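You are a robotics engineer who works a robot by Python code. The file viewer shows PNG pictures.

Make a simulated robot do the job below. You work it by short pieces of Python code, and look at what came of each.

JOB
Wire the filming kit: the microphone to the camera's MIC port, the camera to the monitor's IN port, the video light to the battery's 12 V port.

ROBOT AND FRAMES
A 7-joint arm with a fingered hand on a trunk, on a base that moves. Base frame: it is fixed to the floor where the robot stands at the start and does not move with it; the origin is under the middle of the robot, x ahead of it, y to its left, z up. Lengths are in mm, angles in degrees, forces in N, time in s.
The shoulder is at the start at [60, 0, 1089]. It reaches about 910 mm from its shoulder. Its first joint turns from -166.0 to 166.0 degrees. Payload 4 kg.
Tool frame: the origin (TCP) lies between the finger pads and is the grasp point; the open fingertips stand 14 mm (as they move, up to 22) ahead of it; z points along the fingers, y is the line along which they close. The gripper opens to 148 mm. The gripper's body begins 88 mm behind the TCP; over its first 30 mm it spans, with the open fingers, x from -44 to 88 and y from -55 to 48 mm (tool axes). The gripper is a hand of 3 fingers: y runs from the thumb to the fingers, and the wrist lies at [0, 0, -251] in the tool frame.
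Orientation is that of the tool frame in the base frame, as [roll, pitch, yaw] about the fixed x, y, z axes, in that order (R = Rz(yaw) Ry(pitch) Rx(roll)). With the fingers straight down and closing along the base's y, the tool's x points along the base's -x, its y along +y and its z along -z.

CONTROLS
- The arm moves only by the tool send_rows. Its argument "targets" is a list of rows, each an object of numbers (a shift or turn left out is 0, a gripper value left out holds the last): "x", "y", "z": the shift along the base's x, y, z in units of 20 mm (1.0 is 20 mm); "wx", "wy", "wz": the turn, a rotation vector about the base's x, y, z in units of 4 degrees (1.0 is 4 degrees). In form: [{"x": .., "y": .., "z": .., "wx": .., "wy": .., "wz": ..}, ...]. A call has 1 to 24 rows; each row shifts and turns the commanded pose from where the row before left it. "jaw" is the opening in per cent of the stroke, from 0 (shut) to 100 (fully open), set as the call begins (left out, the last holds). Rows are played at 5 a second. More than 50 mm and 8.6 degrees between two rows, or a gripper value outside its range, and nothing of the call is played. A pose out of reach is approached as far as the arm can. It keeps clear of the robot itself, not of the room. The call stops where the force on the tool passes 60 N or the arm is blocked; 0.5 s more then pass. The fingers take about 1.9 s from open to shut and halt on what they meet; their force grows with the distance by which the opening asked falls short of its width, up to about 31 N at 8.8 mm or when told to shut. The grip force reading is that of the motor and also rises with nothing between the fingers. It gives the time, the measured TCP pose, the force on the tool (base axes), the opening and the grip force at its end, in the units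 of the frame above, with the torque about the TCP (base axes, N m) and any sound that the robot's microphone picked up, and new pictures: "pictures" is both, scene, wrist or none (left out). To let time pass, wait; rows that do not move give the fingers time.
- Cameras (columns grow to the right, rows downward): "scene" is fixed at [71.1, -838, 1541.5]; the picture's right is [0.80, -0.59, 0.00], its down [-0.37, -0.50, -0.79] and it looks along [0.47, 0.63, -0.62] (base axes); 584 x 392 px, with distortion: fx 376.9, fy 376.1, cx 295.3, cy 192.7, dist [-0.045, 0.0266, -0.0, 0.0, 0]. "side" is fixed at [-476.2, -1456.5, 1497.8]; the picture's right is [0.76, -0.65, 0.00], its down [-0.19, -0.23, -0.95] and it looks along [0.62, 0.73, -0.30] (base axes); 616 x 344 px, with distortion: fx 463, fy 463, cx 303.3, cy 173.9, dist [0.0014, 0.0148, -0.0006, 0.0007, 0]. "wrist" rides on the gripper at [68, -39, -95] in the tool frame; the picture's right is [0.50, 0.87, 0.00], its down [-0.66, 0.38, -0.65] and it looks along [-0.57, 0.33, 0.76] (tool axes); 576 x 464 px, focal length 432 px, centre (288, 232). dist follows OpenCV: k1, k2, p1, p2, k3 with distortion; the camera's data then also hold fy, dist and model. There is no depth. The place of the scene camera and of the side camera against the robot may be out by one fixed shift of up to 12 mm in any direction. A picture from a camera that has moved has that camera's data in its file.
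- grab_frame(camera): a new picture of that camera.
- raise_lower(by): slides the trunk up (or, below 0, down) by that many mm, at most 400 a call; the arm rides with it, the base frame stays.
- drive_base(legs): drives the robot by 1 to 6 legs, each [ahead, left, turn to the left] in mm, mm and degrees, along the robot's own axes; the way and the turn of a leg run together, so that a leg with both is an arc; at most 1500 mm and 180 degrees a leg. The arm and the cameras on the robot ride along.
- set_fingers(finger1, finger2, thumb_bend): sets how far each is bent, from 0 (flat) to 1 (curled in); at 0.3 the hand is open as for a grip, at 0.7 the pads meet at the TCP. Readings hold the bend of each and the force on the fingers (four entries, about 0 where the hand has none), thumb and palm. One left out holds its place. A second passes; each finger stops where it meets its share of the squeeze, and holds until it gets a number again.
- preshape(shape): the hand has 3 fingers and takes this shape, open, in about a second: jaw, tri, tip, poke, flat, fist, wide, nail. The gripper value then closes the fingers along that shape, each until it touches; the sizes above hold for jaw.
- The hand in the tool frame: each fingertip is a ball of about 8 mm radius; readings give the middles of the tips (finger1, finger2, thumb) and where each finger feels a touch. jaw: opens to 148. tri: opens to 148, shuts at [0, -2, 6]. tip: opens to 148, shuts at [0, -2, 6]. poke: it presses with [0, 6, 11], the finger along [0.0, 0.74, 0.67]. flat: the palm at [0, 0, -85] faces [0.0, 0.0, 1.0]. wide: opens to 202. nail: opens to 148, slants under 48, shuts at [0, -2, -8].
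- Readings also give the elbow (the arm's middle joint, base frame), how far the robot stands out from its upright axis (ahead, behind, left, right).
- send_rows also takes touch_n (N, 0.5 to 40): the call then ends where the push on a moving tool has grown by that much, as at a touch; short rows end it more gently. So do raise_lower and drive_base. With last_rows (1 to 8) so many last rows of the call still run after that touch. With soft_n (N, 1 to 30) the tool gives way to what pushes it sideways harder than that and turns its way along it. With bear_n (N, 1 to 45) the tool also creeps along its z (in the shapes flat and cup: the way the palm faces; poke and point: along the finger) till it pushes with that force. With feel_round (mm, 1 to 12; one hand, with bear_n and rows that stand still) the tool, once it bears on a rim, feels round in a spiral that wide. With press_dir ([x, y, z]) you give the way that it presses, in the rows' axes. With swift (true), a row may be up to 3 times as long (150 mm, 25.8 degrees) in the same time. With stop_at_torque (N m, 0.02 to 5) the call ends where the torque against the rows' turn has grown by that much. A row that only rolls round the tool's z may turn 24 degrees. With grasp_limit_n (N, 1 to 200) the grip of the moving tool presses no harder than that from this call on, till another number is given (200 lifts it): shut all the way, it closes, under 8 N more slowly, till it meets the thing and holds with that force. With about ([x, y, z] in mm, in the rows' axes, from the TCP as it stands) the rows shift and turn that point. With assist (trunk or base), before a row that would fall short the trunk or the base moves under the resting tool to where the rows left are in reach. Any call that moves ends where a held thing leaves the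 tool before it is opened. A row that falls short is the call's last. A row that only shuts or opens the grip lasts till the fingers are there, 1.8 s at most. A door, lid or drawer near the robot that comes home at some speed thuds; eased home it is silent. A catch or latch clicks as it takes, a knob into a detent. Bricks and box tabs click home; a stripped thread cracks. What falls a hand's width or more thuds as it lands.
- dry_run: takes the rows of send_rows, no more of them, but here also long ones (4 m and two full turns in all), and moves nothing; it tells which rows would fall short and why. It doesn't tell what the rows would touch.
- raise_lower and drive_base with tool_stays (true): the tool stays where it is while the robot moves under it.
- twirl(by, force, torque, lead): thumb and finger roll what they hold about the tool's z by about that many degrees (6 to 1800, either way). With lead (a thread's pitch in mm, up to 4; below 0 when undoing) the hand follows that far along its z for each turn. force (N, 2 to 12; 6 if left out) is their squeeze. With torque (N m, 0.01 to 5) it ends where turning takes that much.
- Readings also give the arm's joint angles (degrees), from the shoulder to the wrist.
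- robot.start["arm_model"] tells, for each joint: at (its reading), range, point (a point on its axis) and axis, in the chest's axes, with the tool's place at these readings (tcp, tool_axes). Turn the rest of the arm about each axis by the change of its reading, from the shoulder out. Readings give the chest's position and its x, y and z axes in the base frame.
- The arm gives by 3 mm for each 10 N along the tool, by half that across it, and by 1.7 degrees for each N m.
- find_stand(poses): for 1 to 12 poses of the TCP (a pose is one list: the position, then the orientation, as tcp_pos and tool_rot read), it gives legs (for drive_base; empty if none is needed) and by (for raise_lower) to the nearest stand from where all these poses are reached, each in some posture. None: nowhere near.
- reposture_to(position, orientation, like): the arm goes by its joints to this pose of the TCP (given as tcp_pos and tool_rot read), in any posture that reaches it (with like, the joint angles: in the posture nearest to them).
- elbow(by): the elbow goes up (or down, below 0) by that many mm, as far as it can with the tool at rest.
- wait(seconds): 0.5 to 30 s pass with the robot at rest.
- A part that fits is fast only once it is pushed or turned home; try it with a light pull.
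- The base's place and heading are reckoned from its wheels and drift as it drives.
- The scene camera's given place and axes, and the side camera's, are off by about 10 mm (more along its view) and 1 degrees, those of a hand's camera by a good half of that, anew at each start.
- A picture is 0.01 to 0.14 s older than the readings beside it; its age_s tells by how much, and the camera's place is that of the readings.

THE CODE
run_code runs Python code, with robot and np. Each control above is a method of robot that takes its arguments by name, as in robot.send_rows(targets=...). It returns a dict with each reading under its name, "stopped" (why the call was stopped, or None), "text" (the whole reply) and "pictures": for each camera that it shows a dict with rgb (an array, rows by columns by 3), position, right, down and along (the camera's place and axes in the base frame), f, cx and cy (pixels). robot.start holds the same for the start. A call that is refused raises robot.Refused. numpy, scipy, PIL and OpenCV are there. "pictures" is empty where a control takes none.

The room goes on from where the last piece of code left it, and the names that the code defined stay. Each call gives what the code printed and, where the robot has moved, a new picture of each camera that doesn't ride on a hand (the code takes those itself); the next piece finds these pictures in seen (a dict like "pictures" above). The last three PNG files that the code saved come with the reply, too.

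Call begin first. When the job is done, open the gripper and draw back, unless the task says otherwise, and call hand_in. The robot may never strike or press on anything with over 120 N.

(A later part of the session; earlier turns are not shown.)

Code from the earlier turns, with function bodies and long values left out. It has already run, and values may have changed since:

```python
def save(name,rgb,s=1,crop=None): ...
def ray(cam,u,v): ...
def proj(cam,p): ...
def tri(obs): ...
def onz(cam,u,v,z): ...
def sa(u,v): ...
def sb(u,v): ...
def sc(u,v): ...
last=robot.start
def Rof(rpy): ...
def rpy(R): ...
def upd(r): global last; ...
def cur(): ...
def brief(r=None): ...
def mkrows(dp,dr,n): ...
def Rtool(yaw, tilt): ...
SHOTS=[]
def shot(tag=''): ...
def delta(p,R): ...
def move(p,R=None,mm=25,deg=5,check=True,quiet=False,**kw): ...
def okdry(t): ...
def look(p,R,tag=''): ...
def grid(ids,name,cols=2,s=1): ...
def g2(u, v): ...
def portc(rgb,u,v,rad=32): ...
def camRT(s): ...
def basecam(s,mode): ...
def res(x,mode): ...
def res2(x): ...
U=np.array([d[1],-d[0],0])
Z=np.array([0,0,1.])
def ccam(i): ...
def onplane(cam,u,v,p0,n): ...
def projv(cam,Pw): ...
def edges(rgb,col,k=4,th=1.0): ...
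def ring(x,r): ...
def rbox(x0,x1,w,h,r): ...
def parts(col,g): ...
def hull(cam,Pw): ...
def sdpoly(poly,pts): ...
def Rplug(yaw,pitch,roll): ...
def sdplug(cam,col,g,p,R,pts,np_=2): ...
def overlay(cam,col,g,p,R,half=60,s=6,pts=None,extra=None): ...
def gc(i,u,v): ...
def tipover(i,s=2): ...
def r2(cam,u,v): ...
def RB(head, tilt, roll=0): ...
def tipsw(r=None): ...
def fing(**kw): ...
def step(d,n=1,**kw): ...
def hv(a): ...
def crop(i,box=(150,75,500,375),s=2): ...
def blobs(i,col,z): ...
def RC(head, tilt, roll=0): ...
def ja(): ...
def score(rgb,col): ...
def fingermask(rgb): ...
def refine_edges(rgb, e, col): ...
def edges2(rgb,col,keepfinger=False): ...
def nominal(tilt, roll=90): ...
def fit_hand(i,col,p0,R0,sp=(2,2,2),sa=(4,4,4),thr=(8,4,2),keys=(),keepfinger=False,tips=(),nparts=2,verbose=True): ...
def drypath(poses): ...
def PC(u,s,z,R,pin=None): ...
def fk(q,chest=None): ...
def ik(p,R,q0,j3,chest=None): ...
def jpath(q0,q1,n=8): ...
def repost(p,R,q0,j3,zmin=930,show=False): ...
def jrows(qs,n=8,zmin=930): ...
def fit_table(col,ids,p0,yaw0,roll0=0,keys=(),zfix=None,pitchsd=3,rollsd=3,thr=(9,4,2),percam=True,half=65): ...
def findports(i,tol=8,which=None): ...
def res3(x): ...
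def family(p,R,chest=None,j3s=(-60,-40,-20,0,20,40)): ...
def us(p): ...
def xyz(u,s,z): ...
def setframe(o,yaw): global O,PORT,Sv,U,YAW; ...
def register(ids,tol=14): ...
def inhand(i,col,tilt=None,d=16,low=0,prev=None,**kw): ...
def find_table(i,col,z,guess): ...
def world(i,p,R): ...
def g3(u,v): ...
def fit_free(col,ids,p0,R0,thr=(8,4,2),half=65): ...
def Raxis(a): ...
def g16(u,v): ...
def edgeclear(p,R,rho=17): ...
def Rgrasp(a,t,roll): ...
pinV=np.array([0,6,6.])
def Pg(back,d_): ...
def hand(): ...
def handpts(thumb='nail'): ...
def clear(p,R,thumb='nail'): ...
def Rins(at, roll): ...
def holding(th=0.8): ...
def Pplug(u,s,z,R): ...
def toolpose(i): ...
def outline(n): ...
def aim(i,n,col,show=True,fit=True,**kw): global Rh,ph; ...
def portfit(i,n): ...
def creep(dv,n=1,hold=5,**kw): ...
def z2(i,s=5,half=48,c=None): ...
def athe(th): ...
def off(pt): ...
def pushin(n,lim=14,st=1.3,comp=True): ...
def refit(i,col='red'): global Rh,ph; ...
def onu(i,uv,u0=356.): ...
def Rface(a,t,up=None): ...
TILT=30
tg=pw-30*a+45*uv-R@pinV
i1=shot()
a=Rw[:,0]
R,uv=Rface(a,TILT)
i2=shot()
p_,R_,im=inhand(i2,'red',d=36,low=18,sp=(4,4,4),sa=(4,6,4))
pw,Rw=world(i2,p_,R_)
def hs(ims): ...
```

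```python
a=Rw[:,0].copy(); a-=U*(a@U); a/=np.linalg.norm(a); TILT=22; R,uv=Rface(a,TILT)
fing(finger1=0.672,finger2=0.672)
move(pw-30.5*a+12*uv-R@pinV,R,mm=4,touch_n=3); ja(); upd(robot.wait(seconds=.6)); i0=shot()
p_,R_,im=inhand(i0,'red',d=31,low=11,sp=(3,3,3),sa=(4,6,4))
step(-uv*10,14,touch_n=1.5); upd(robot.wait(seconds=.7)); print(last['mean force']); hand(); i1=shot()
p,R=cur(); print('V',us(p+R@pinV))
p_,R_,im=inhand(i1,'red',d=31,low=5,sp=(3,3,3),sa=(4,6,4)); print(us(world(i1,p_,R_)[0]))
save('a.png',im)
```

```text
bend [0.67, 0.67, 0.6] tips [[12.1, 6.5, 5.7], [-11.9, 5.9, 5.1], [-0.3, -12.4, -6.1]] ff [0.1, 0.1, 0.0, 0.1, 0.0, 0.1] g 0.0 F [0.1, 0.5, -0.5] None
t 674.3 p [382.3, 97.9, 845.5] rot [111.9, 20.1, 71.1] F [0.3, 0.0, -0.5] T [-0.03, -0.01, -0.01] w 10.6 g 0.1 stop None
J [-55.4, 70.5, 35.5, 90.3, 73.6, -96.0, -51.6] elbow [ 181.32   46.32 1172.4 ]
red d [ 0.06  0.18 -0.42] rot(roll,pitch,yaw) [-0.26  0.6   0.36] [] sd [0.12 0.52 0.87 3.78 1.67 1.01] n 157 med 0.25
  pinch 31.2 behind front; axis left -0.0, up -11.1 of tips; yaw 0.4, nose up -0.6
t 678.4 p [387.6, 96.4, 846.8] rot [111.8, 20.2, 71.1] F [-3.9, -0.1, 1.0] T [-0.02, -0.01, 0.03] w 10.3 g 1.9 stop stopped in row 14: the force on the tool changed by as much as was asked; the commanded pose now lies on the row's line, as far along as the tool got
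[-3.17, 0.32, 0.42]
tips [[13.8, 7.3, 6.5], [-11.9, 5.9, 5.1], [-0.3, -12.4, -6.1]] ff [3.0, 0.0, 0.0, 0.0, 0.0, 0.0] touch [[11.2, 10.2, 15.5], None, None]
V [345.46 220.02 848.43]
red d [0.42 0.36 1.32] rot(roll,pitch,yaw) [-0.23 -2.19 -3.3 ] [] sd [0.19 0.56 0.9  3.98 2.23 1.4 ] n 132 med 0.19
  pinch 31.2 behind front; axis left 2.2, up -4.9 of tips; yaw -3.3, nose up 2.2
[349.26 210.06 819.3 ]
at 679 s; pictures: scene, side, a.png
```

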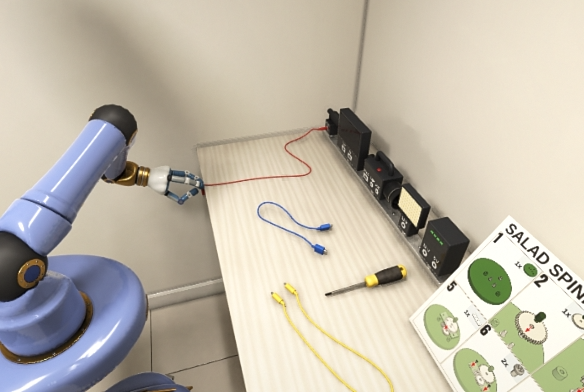

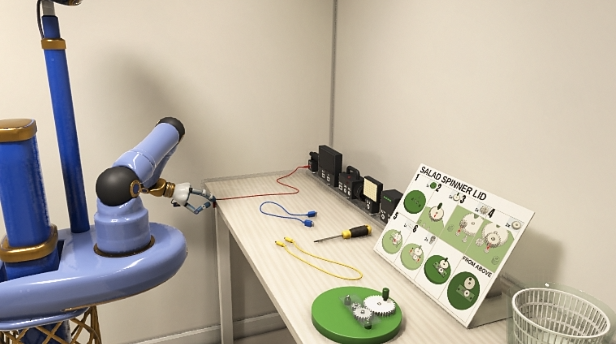

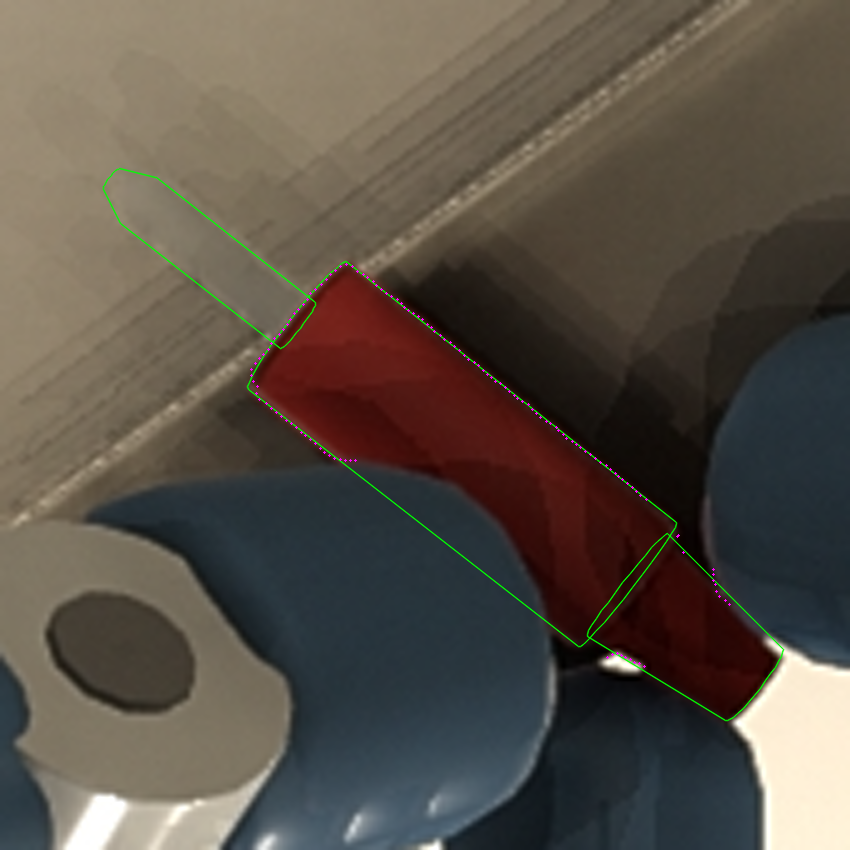

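```python
step(uv*1.4,2)
fing(finger1=0.692,finger2=0.692); upd(robot.wait(seconds=.6)); hand(); print(last['mean force'])
prev=(p_,R_); ids=[]
for k in range(2):
    step(a*9,6,touch_n=4); upd(robot.wait(seconds=.6)); hand(); print(last['mean force']); ids.append(shot())
    p_,R_,im=inhand(ids[-1],'red',prev=prev,sp=(4,3,3),sa=(4,8,8),thr=(20,10,4,2)); prev=(p_,R_); p,R=cur(); print(us(world(ids[-1],p_,R_)[0]),'V',us(p+R@pinV))
save('a.png',hs([crop(i,(120,75,420,350),3) for i in ids]))
```

```text
t 680.9 p [389.8, 95.4, 846.3] rot [111.8, 20.1, 71.1] F [0.2, -0.3, -0.5] T [-0.02, 0.01, -0.01] w 11.6 g 0.0 stop None
bend [0.69, 0.7, 0.6] tips [[8.7, 5.1, 5.6], [-8.2, 4.7, 5.5], [-0.3, -12.4, -6.1]] ff [0.4, 0.8, 0.1, 0.1, 0.0, 0.0] g 0.3 F [-0.3, 0.3, 1.4] None
tips [[8.1, 3.9, 5.4], [-8.8, 4.3, 7.3], [-0.3, -12.4, -6.1]] ff [0.4, 0.7, 0.0, 0.0, 0.1, 0.0] touch [[2.9, 3.1, 10.8], [-3.8, 4.0, 11.2], None]
[-0.93, 0.43, 0.59]
t 683.4 p [389.7, 95.7, 846.0] rot [111.9, 20.0, 71.1] F [0.2, -0.8, 0.9] T [0.04, -0.03, 0.02] w 8.1 g 0.2 stop stopped in row 2: the held thing left the tool; the commanded pose is now the measured one
tips [[9.5, 5.4, 6.2], [-8.5, 6.4, 4.9], [-0.3, -12.4, -6.1]] ff [0.1, 0.1, 0.1, 0.1, 0.0, 0.0] touch None
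[-0.4, -0.09, 0.79]
red d [-0.51  1.96 -0.8 ] rot(roll,pitch,yaw) [-0.43  0.89  5.98] [] sd [0.12 0.43 0.69 3.95 1.72 1.12] n 111 med 0.23
  pinch 30.4 behind front; axis left 0.5, up -5.7 of tips; yaw 2.7, nose up 1.3
[350.43 207.26 821.02] V [345.81 218.97 849.13]
t 686.3 p [388.2, 94.8, 841.2] rot [111.9, 20.0, 71.1] F [-0.8, -0.1, -0.7] T [0.01, 0.01, 0.0] w 8.5 g 0.8 stop stopped in row 5: the force on the tool changed by as much as was asked; the commanded pose now lies on the row's line, as far along as the tool got
tips [[8.7, 1.4, 7.1], [-9.6, 14.8, 7.3], [-0.3, -12.4, -6.1]] ff [0.4, 2.2, 0.1, 0.1, 0.1, 0.1] touch [[1.7, 5.6, 9.3], [-9.7, 11.9, 15.7], None]
[-0.7, 0.5, 0.54]
red d [ 4.95 -3.66 -2.48] rot(roll,pitch,yaw) [ 0.34  3.1  -8.19] [] sd [0.22 1.74 2.46 4.   2.35 1.69] n 27 med 0.81
  pinch 37.3 behind front; axis left 1.1, up -3.8 of tips; yaw -5.5, nose up -1.8
[351.19 207.55 810.51] V [344.21 217.77 844.64]
at 687 s; pictures: scene, side, a.png
```

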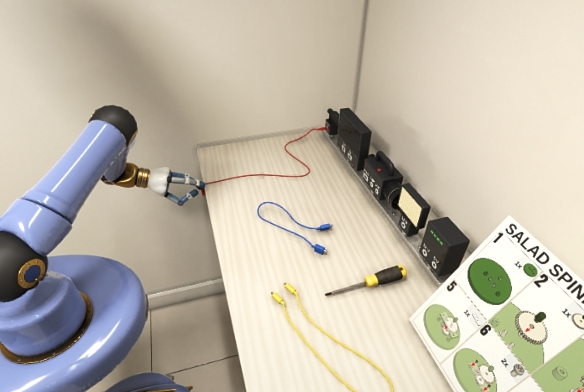

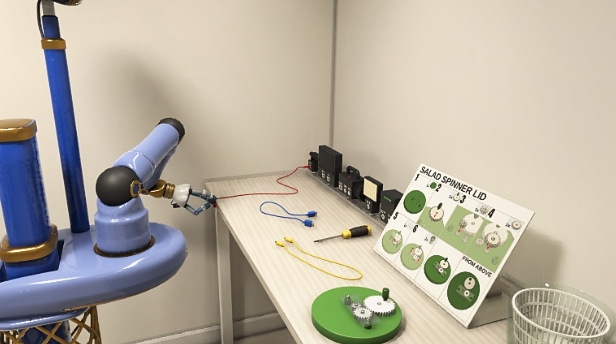

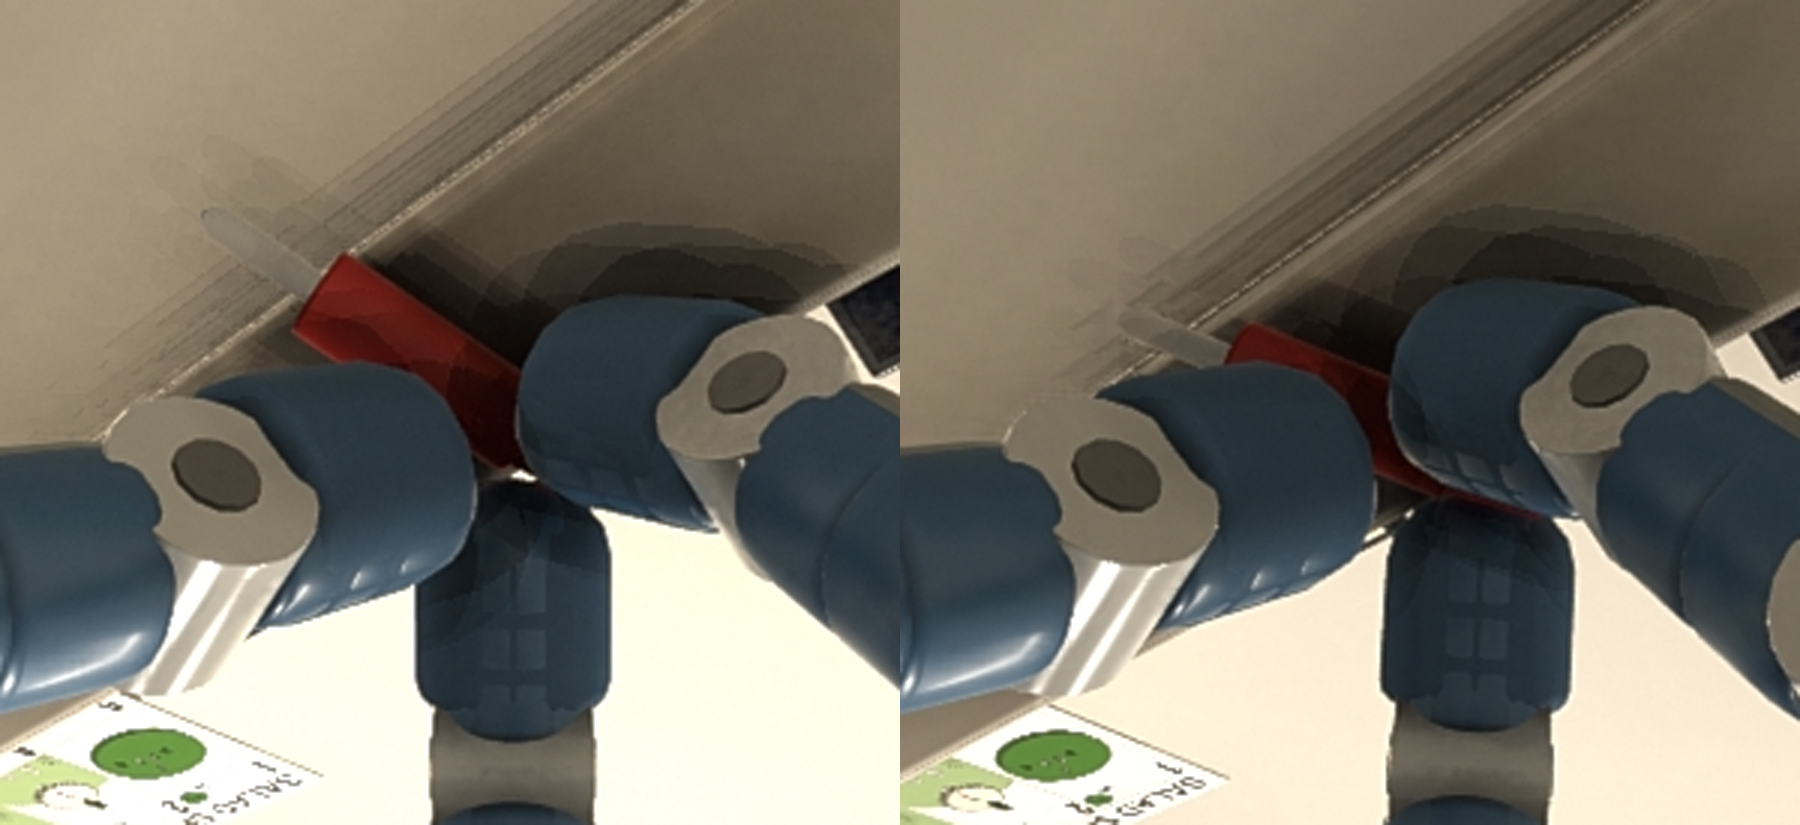

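```python
step(uv*3-a*1.5,3); hand()
fing(finger1=0.64,finger2=0.64)
step(uv*12,3); upd(robot.wait(seconds=.6)); i2=shot(); hand()
p_,R_,im=inhand(i2,'red',d=30,low=18,sp=(4,4,4),sa=(4,8,8),thr=(24,12,4,2)); pw,Rw=world(i2,p_,R_); print(us(pw),us(pw-35.4*Rw[:,0]))
save('a.png',hs([crop(i2,(130,60,430,360),3),im]))
```

```text
t 689.6 p [385.7, 96.7, 844.0] rot [111.9, 20.1, 71.1] F [-0.3, 0.5, 0.2] T [0.01, 0.01, -0.01] w 8.8 g 0.0 stop None
tips [[8.6, 5.5, 5.6], [-5.7, -4.6, 1.6], [-0.1, -12.9, -6.4]] ff [0.0, 0.0, 0.0, 0.1, 0.1, 0.0] touch None
bend [0.64, 0.65, 0.6] tips [[16.3, 10.3, 5.9], [-16.4, 8.3, 5.9], [-0.2, -11.6, -6.6]] ff [0.1, 0.0, 0.0, 0.1, 0.0, 0.0] g 0.0 F [-0.5, 0.1, -0.3] None
t 691.3 p [374.3, 100.5, 844.3] rot [112.0, 20.1, 71.3] F [-0.8, -0.9, -0.2] T [0.02, -0.03, 0.02] w 15.3 g 0.0 stop None
tips [[16.3, 10.3, 5.9], [-16.4, 8.3, 5.9], [-0.2, -11.6, -6.6]] ff [0.1, 0.0, 0.0, 0.0, 0.1, 0.1] touch None
red d [ 1.5  -0.88  1.53] rot(roll,pitch,yaw) [ 0.58  1.54 -4.41] [] sd [0.14 0.48 0.84 3.94 2.55 1.48] n 170 med 0.27
  pinch 31.9 behind front; axis left 1.6, up -15.6 of tips; yaw -4.4, nose up -1.6
[347.48 209.57 820.55] [346.47 219.14 854.62]
at 692 s; pictures: scene, side, a.png
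```

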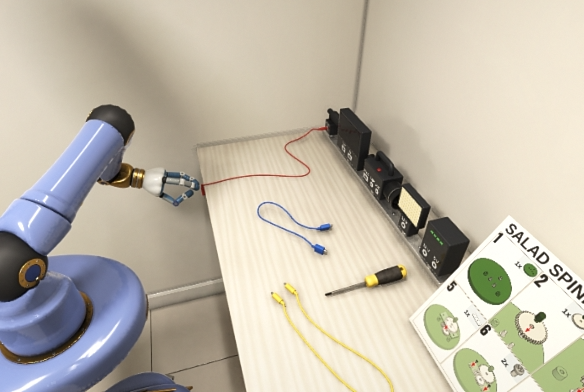

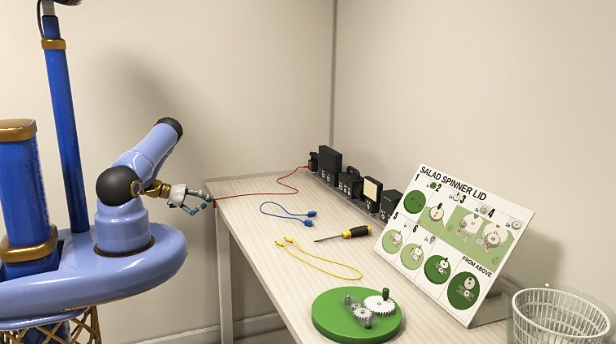

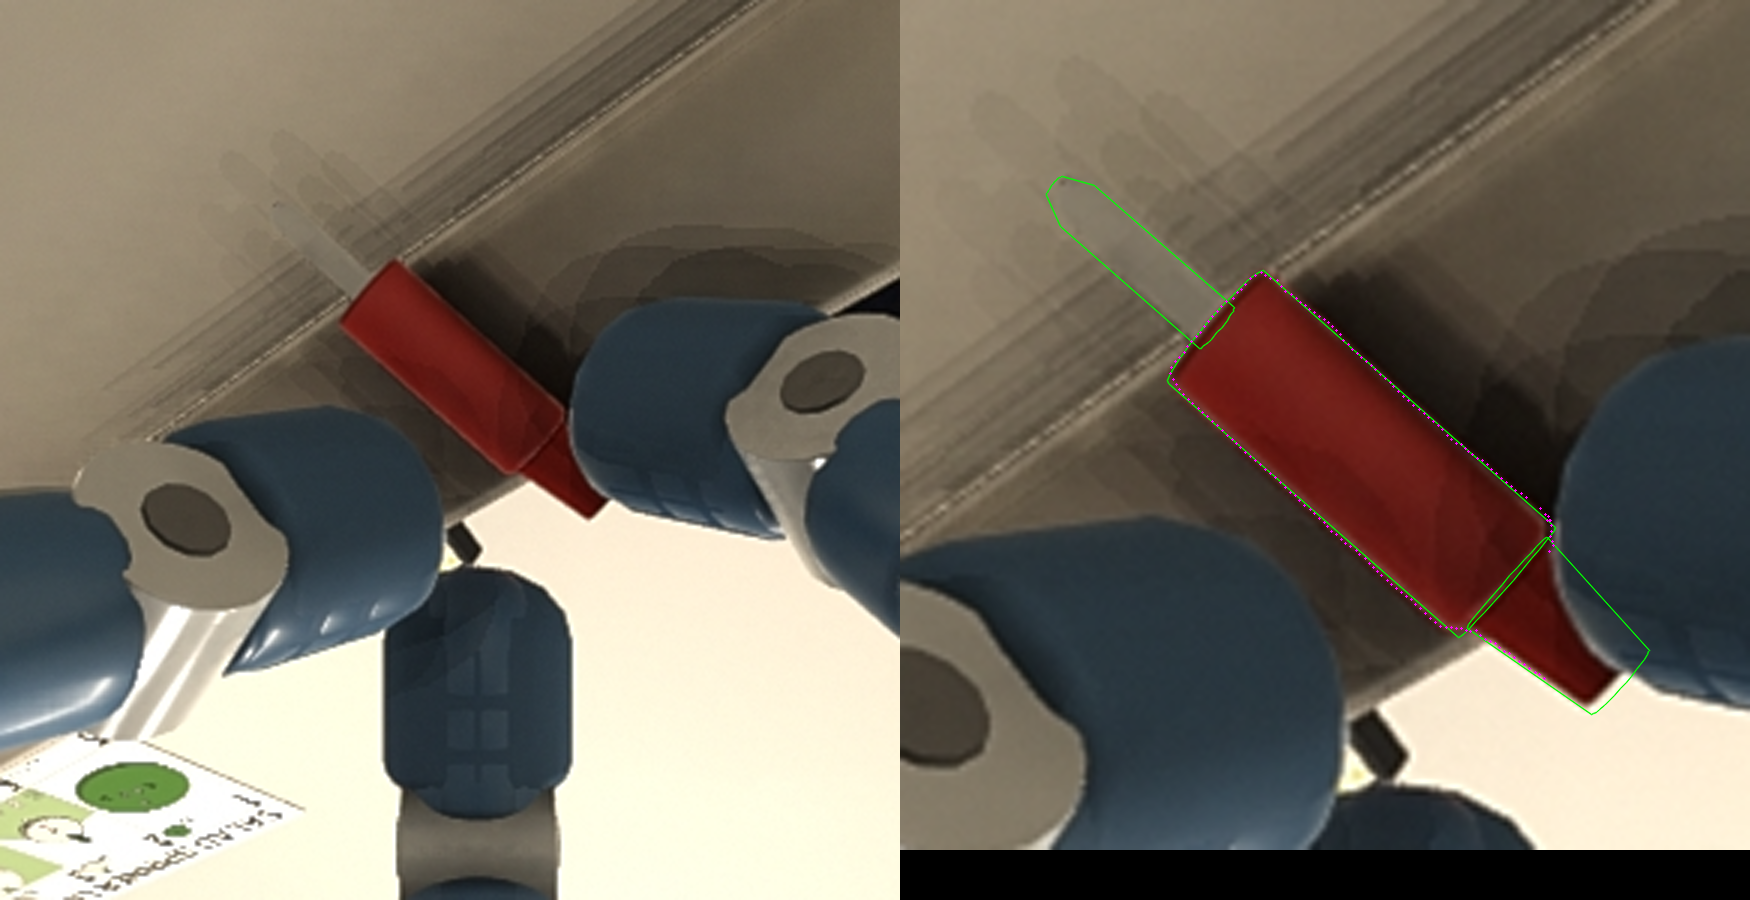

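```python
a=Rw[:,0].copy(); a-=U*(a@U); a/=np.linalg.norm(a); a=a+0.0*Z; TILT=15; R,uv=Rface(a,TILT)
def atu(pt,u): return pt+U*(u-us(pt)[0])
fing(finger1=0.655,finger2=0.655)
move(atu(pw-17*a,336)-R@pinV,R,mm=4,touch_n=3); upd(robot.wait(seconds=.5)); i0=shot()
p_,R_,im=inhand(i0,'red',d=18,low=13,sp=(3,3,3),sa=(4,6,4)); print(us(world(i0,p_,R_)[0]))
step(-uv*10,20,touch_n=1.5); upd(robot.wait(seconds=.7)); print(last['mean force']); hand()
step(uv*.8,1); upd(robot.wait(seconds=.7)); print(last['mean force']); hand(); i1=shot()
p,R=cur(); print('V',us(p+R@pinV))
p_,R_,im=inhand(i1,'red',d=18,low=5,sp=(3,3,3),sa=(4,6,4)); print(us(world(i1,p_,R_)[0]))
save('a.png',im)
```

```text
bend [0.65, 0.65, 0.6] tips [[14.1, 8.6, 5.8], [-14.5, 8.0, 6.5], [-0.2, -11.6, -6.6]] ff [0.0, 0.0, 0.1, 0.0, 0.0, 0.1] g 0.1 F [0.5, 0.0, 0.3] None
t 694.3 p [379.5, 93.5, 832.3] rot [105.1, 15.8, 71.0] F [-0.7, -0.4, -0.3] T [-0.04, 0.02, -0.04] w 14.2 g 0.0 stop None
red d [ 2.32 -0.73  3.34] rot(roll,pitch,yaw) [-1.23  0.9  -0.02] [] sd [0.08 0.54 0.95 3.98 1.92 1.32] n 115 med 0.2
  pinch 20.5 behind front; axis left -0.7, up -9.3 of tips; yaw -0.0, nose up -0.9
[346.57 209.16 818.96]
t 699.3 p [387.3, 91.1, 832.4] rot [105.1, 15.8, 71.0] F [0.0, 0.3, -0.5] T [-0.03, 0.0, -0.02] w 12.9 g 0.1 stop stopped in row 20: the force on the tool changed by as much as was asked; the commanded pose now lies on the row's line, as far along as the tool got
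[-0.01, 0.17, -0.12]
tips [[15.3, 8.4, 5.8], [-14.5, 8.0, 6.5], [-0.2, -11.6, -6.6]] ff [0.2, 0.1, 0.1, 0.1, 0.0, 0.1] touch None
t 700.5 p [386.3, 90.4, 833.3] rot [105.1, 15.8, 71.0] F [-0.1, -0.4, -0.1] T [-0.04, 0.0, -0.01] w 13.8 g 0.0 stop None
[0.28, 0.27, -0.04]
tips [[15.3, 8.4, 5.8], [-14.5, 8.0, 6.5], [-0.2, -11.6, -6.6]] ff [0.1, 0.1, 0.0, 0.0, 0.0, 0.0] touch None
V [343.65 212.88 837.47]
red d [1.81 0.82 0.29] rot(roll,pitch,yaw) [-0.34  1.44 -0.47] [] sd [0.08 0.47 0.81 3.99 1.4  0.92] n 93 med 0.22
  pinch 19.9 behind front; axis left 1.0, up -4.2 of tips; yaw -0.5, nose up -1.4
[349.04 207.64 820.52]
at 701 s; pictures: scene, side, a.png
```

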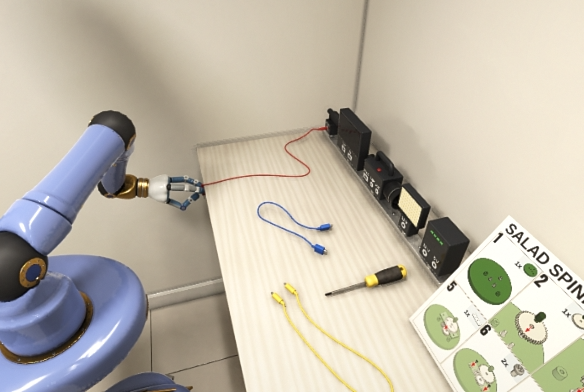

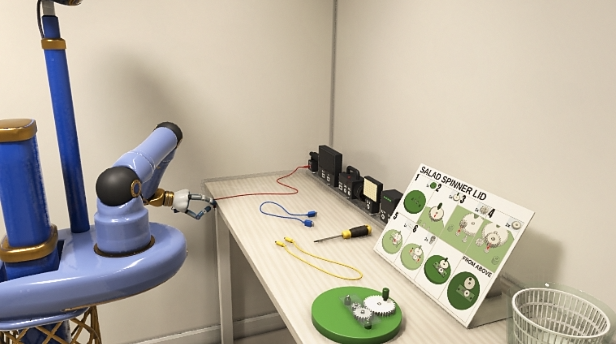

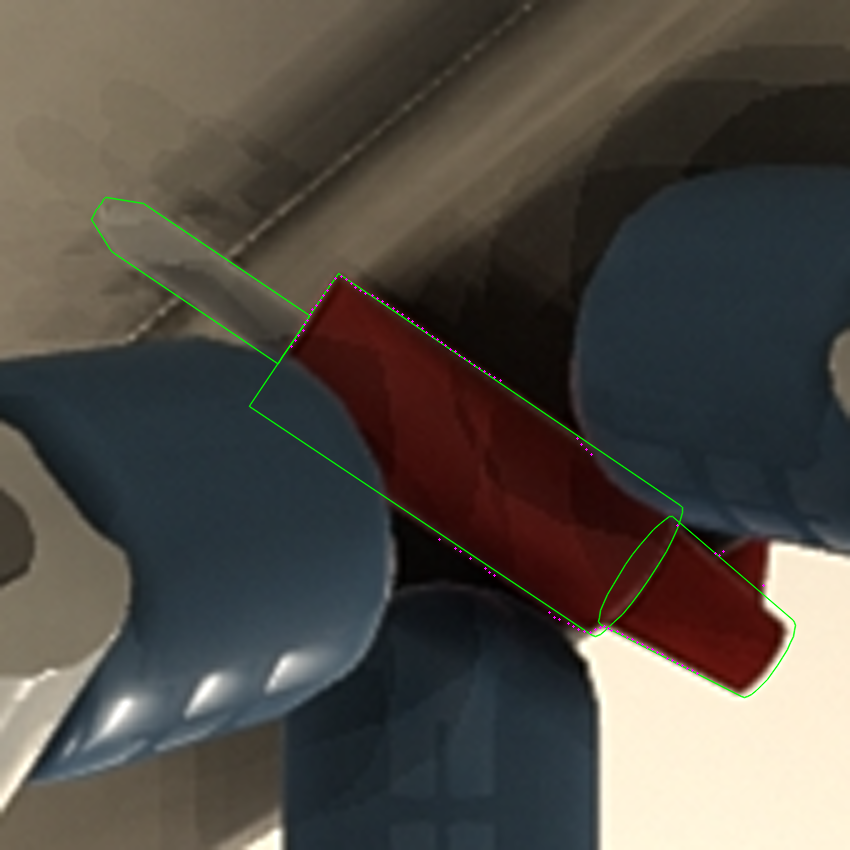

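```python
fing(finger1=0.69,finger2=0.69); upd(robot.wait(seconds=.6)); hand(); print(last['mean force'])
prev=(p_,R_); ids=[]
for k in range(2):
    step(a*7,7); upd(robot.wait(seconds=.6)); hand(); print(last['mean force']); ids.append(shot())
    p_,R_,im=inhand(ids[-1],'red',prev=prev,sp=(4,3,3),sa=(4,8,8),thr=(20,10,4,2)); prev=(p_,R_); p,R=cur(); print(us(world(ids[-1],p_,R_)[0]),'V',us(p+R@pinV))
save('a.png',hs([crop(i,(120,75,420,350),3) for i in ids]))
```

```text
bend [0.69, 0.7, 0.6] tips [[8.8, 4.7, 5.2], [-8.4, 3.0, 5.4], [-0.2, -11.6, -6.6]] ff [3.8, 3.9, 0.0, 0.1, 0.0, 0.1] g 3.7 F [-0.7, 0.5, 1.2] None
tips [[8.8, 4.7, 5.2], [-7.3, 4.1, 5.4], [-0.2, -11.6, -6.6]] ff [3.6, 3.6, 0.0, 0.1, 0.0, 0.0] touch [[4.1, 5.8, 11.5], [-3.8, 6.7, 13.6], None]
[-0.32, -0.16, 0.54]
t 704.6 p [386.7, 89.2, 826.1] rot [105.1, 15.8, 71.0] F [-0.9, 0.4, 0.3] T [-0.03, 0.01, 0.03] w 7.7 g 4.5 stop None
tips [[8.8, 4.7, 5.2], [-7.3, 4.1, 5.4], [-0.2, -11.6, -6.6]] ff [4.5, 4.0, 0.0, 0.1, 0.0, 0.0] touch [[3.7, 6.1, 11.0], [-3.5, 6.8, 12.8], None]
[-0.79, 0.44, 0.73]
red d [ 0.41 -2.89 -1.28] rot(roll,pitch,yaw) [-0.06  3.56 -3.22] [] sd [0.23 1.3  2.36 3.99 2.66 1.89] n 52 med 0.17
  pinch 17.4 behind front; axis left -0.6, up -6.3 of tips; yaw -3.7, nose up -5.0
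[351.12 209.24 812.29] V [344.45 211.78 830.37]
t 706.8 p [385.9, 86.5, 820.0] rot [105.1, 15.8, 71.0] F [-2.4, 1.1, 0.3] T [-0.02, -0.01, 0.0] w 7.5 g 4.5 stop None
tips [[8.8, 4.7, 5.2], [-7.3, 4.1, 5.4], [-0.2, -11.6, -6.6]] ff [4.6, 3.8, 0.0, 0.0, 0.1, 0.1] touch [[4.2, 7.9, 10.7], [-4.8, 6.9, 12.2], None]
[-1.47, 0.85, 0.0]
red d [ 0.34  1.84 -4.99] rot(roll,pitch,yaw) [ 1.22  2.4  -2.78] [] sd [0.22 0.72 1.22 3.94 2.73 1.78] n 69 med 0.1
  pinch 18.1 behind front; axis left 2.1, up -10.5 of tips; yaw -6.5, nose up -7.4
[356.22 204.79 806.65] V [344.54 209.06 824.27]
at 707 s; pictures: scene, side, a.png
```

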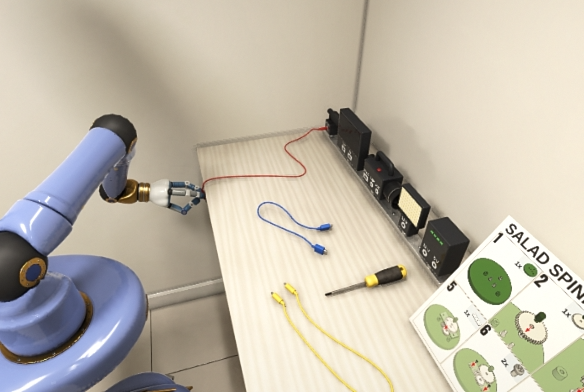

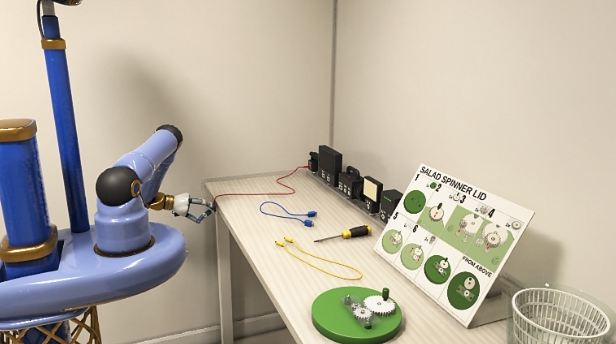

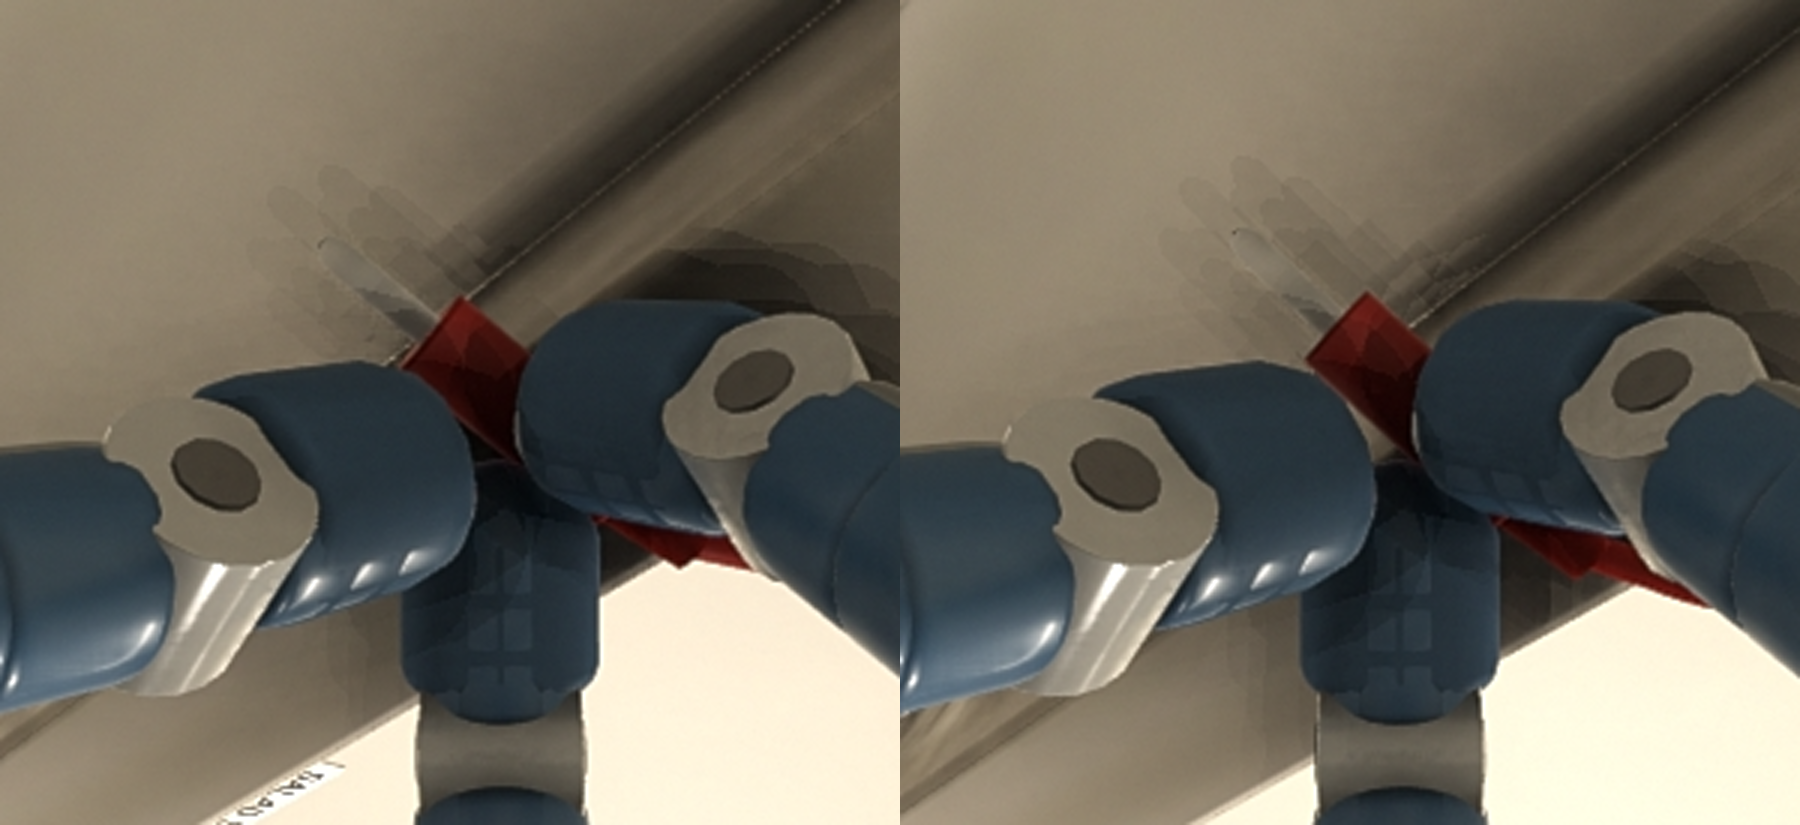

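```python
ids=[]
for k in range(3):
    step(-Z*8+uv*1.0,6); upd(robot.wait(seconds=.5)); hand(); print(last['mean force']); ids.append(shot())
    p,R=cur(); print('V',us(p+R@pinV))
    if not holding(): break
save('a.png',hs([crop(i,(120,75,420,350),2) for i in ids]))
```

```text
t 709.0 p [384.7, 84.8, 810.9] rot [105.1, 15.8, 71.0] F [0.3, -0.2, 0.4] T [0.01, -0.01, 0.03] w 7.5 g 4.3 stop None
tips [[8.8, 4.7, 5.2], [-7.3, 4.1, 5.4], [-0.2, -11.6, -6.6]] ff [4.2, 4.0, 0.1, 0.1, 0.0, 0.0] touch [[3.4, 7.2, 10.8], [-4.0, 7.0, 11.9], None]
[-0.18, 0.04, 0.14]
V [343.86 207.03 815.07]
t 711.0 p [383.9, 87.6, 803.3] rot [105.1, 15.8, 71.0] F [0.0, -0.3, 0.0] T [-0.02, -0.02, -0.02] w 7.6 g 4.2 stop None
tips [[8.8, 4.7, 5.2], [-7.3, 4.1, 5.4], [-0.2, -11.6, -6.6]] ff [4.2, 4.1, 0.0, 0.0, 0.1, 0.0] touch [[4.0, 6.9, 11.4], [-4.5, 7.2, 12.2], None]
[-0.03, -0.04, 0.38]
V [341.95 208.91 807.37]
t 713.2 p [380.6, 88.4, 794.4] rot [105.1, 15.8, 71.0] F [0.6, 0.1, 0.2] T [-0.02, 0.02, 0.02] w 7.6 g 4.3 stop None
tips [[8.8, 4.7, 5.2], [-7.3, 4.1, 5.4], [-0.2, -11.6, -6.6]] ff [4.0, 4.1, 0.1, 0.0, 0.1, 0.1] touch [[4.4, 6.3, 11.1], [-3.7, 6.3, 13.6], None]
[-0.21, 0.01, 0.43]
V [338.82 209.1  798.57]
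at 714 s; pictures: scene, side, a.png
```

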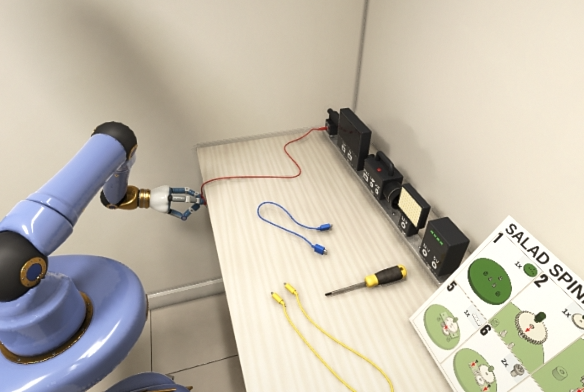

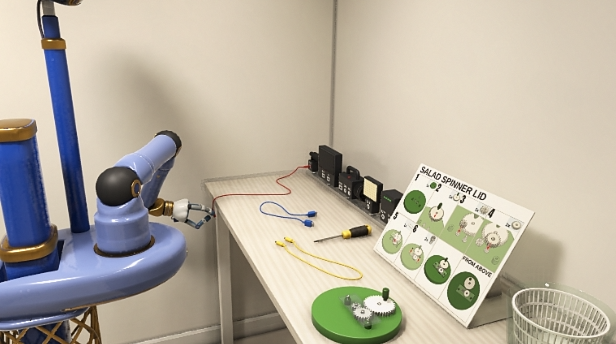

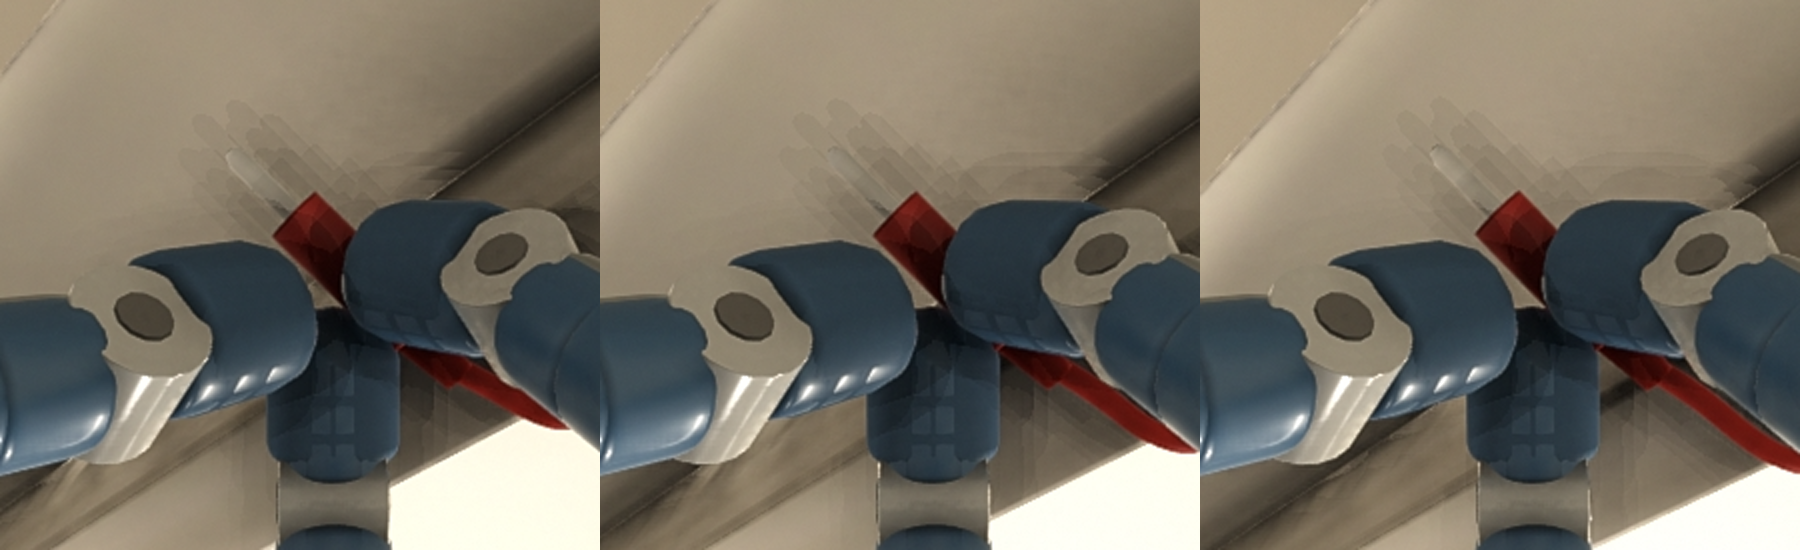

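```python
step(-Z*8-uv*3,6); upd(robot.wait(seconds=.5)); hand(); i0=shot()
p_,R_,im=inhand(i0,'red',prev=prev,sp=(4,3,3),sa=(4,8,8),thr=(20,10,4,2)); pw,Rw=world(i0,p_,R_); print(us(pw))
fing(finger1=0.675,finger2=0.675); fing(finger1=0.64,finger2=0.64)
step(uv*14,4); upd(robot.wait(seconds=2)); i1=shot()
p,R=cur(); p_,R_,im=inhand(i1,'red',prev=(R.T@(pw-p),R.T@Rw),sp=(5,5,5),sa=(4,10,10),thr=(24,12,4,2)); pw,Rw=world(i1,p_,R_); print(us(pw),us(pw-35.4*Rw[:,0]))
save('a.png',hs([crop(i1,(130,60,430,360),3),im]))
```

```text
t 715.2 p [384.0, 87.7, 788.1] rot [105.1, 15.8, 71.0] F [-0.1, -0.1, 0.2] T [0.0, 0.01, 0.03] w 7.6 g 4.4 stop None
tips [[8.8, 4.7, 5.2], [-7.3, 4.1, 5.4], [-0.2, -11.6, -6.6]] ff [4.2, 4.0, 0.1, 0.0, 0.0, 0.1] touch [[3.3, 6.9, 11.2], [-4.2, 6.7, 13.3], None]
red d [-0.36 -1.08 -0.8 ] rot(roll,pitch,yaw) [ 0.04  4.59 -1.27] [] sd [0.22 0.58 1.01 3.98 2.59 1.7 ] n 93 med 0.07
  pinch 18.6 behind front; axis left 1.5, up -9.7 of tips; yaw -7.8, nose up -12.0
[357.77 206.71 774.43]
bend [0.67, 0.67, 0.6] tips [[12.9, 7.0, 5.8], [-12.6, 7.5, 5.4], [-0.2, -11.6, -6.6]] ff [0.2, 0.2, 0.0, 0.0, 0.0, 0.0] g 0.3 F [0.2, -0.3, 0.0] None
bend [0.64, 0.64, 0.6] tips [[16.1, 10.0, 5.7], [-16.4, 9.4, 5.7], [-0.2, -11.6, -6.6]] ff [0.1, 0.1, 0.0, 0.0, 0.1, 0.0] g 0.1 F [0.3, 0.5, 0.4] None
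t 718.6 p [371.6, 92.4, 786.8] rot [105.1, 15.8, 71.1] F [0.0, -0.2, -0.2] T [0.0, -0.02, 0.01] w 15.3 g 0.1 stop None
red d [-4.85 -5.9   6.75] rot(roll,pitch,yaw) [ 0.85 11.32 -2.27] [] sd [0.02 0.46 0.93 3.77 1.41 0.77] n 129 med 0.1
  pinch 23.7 behind front; axis left -3.3, up -10.8 of tips; yaw -10.1, nose up -23.3
[350.18 213.05 776.93] [336.24 216.29 809.31]
at 721 s; pictures: scene, side, a.png
```

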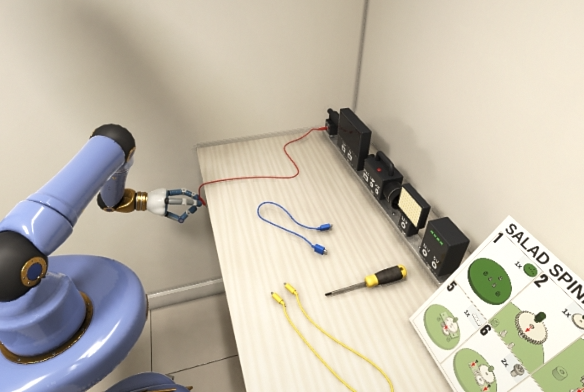

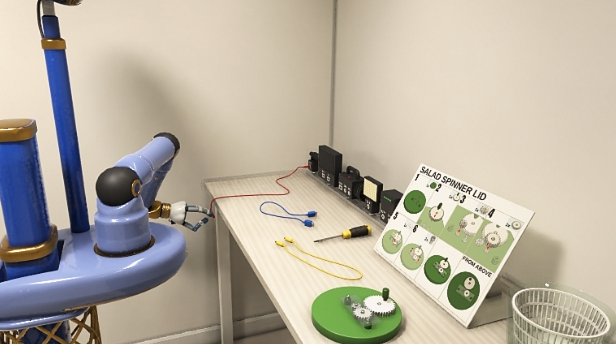

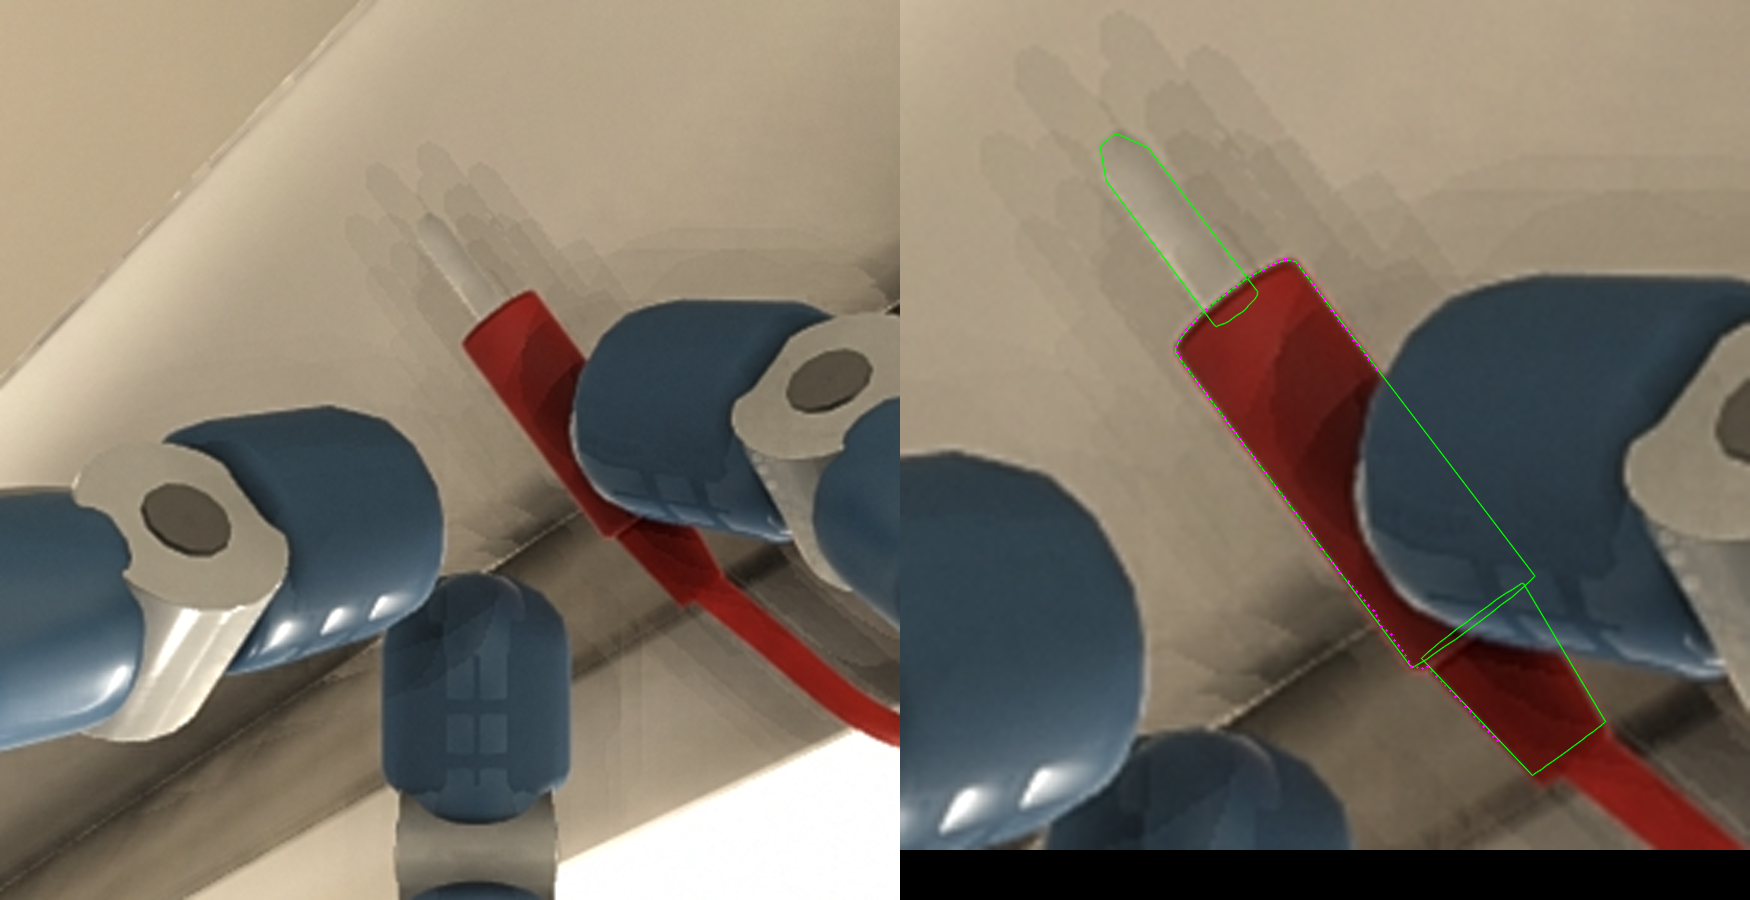

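```python
a=Rw[:,0].copy(); TILT=42; R,uv=Rface(a,TILT)
move(pw-20*a+11*uv-R@pinV,R,mm=4,deg=3,touch_n=2.5); upd(robot.wait(seconds=.5)); i0=shot(); ja()
p_,R_,im=inhand(i0,'red',d=22,low=9,sp=(3,3,3),sa=(4,6,4)); pw,Rw=world(i0,p_,R_); a=Rw[:,0].copy(); print(us(pw))
R,uv=Rface(a,TILT)
move(pw-19.5*a-5.5*uv-R@pinV,R,mm=2,deg=2,touch_n=2.5); upd(robot.wait(seconds=.7)); print(last['mean force']); hand(); i1=shot()
p_,R_,im=inhand(i1,'red',d=22,low=-7,sp=(3,3,3),sa=(4,6,4)); print(us(world(i1,p_,R_)[0]))
save('a.png',im)
```

```text
t 722.0 p [376.2, 96.6, 787.6] rot [108.7, 5.8, 71.2] F [0.3, -0.3, -0.7] T [-0.03, 0.0, 0.0] w 15.3 g 0.0 stop None
J [-57.0, 77.4, 31.7, 91.3, 66.0, -94.5, -30.6] elbow [ 179.74   53.71 1130.6 ]
red d [1.19 0.79 0.63] rot(roll,pitch,yaw) [ 0.43  0.29 -0.13] [] sd [0.24 0.4  0.63 3.86 2.35 1.48] n 154 med 0.09
  pinch 23.2 behind front; axis left 0.8, up -8.3 of tips; yaw -0.1, nose up -0.3
[350.23 212.27 777.32]
t 724.6 p [390.2, 89.8, 792.1] rot [108.6, 5.5, 71.3] F [0.1, 0.8, 0.1] T [0.02, 0.0, 0.01] w 15.3 g 0.1 stop None
[-0.37, 0.18, -0.14]
tips [[16.1, 10.0, 5.7], [-16.4, 9.4, 5.7], [-0.2, -11.6, -6.6]] ff [0.1, 0.0, 0.0, 0.1, 0.0, 0.0] touch None
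red d [-0.46 -1.89  2.29] rot(roll,pitch,yaw) [0.6  1.76 1.57] [] sd [0.19 0.32 0.49 3.84 2.03 1.39] n 152 med 0.15
  pinch 21.2 behind front; axis left -2.5, up 9.9 of tips; yaw 1.6, nose up -1.8
[348.54 212.51 776.03]
at 725 s; pictures: scene, side, a.png
```

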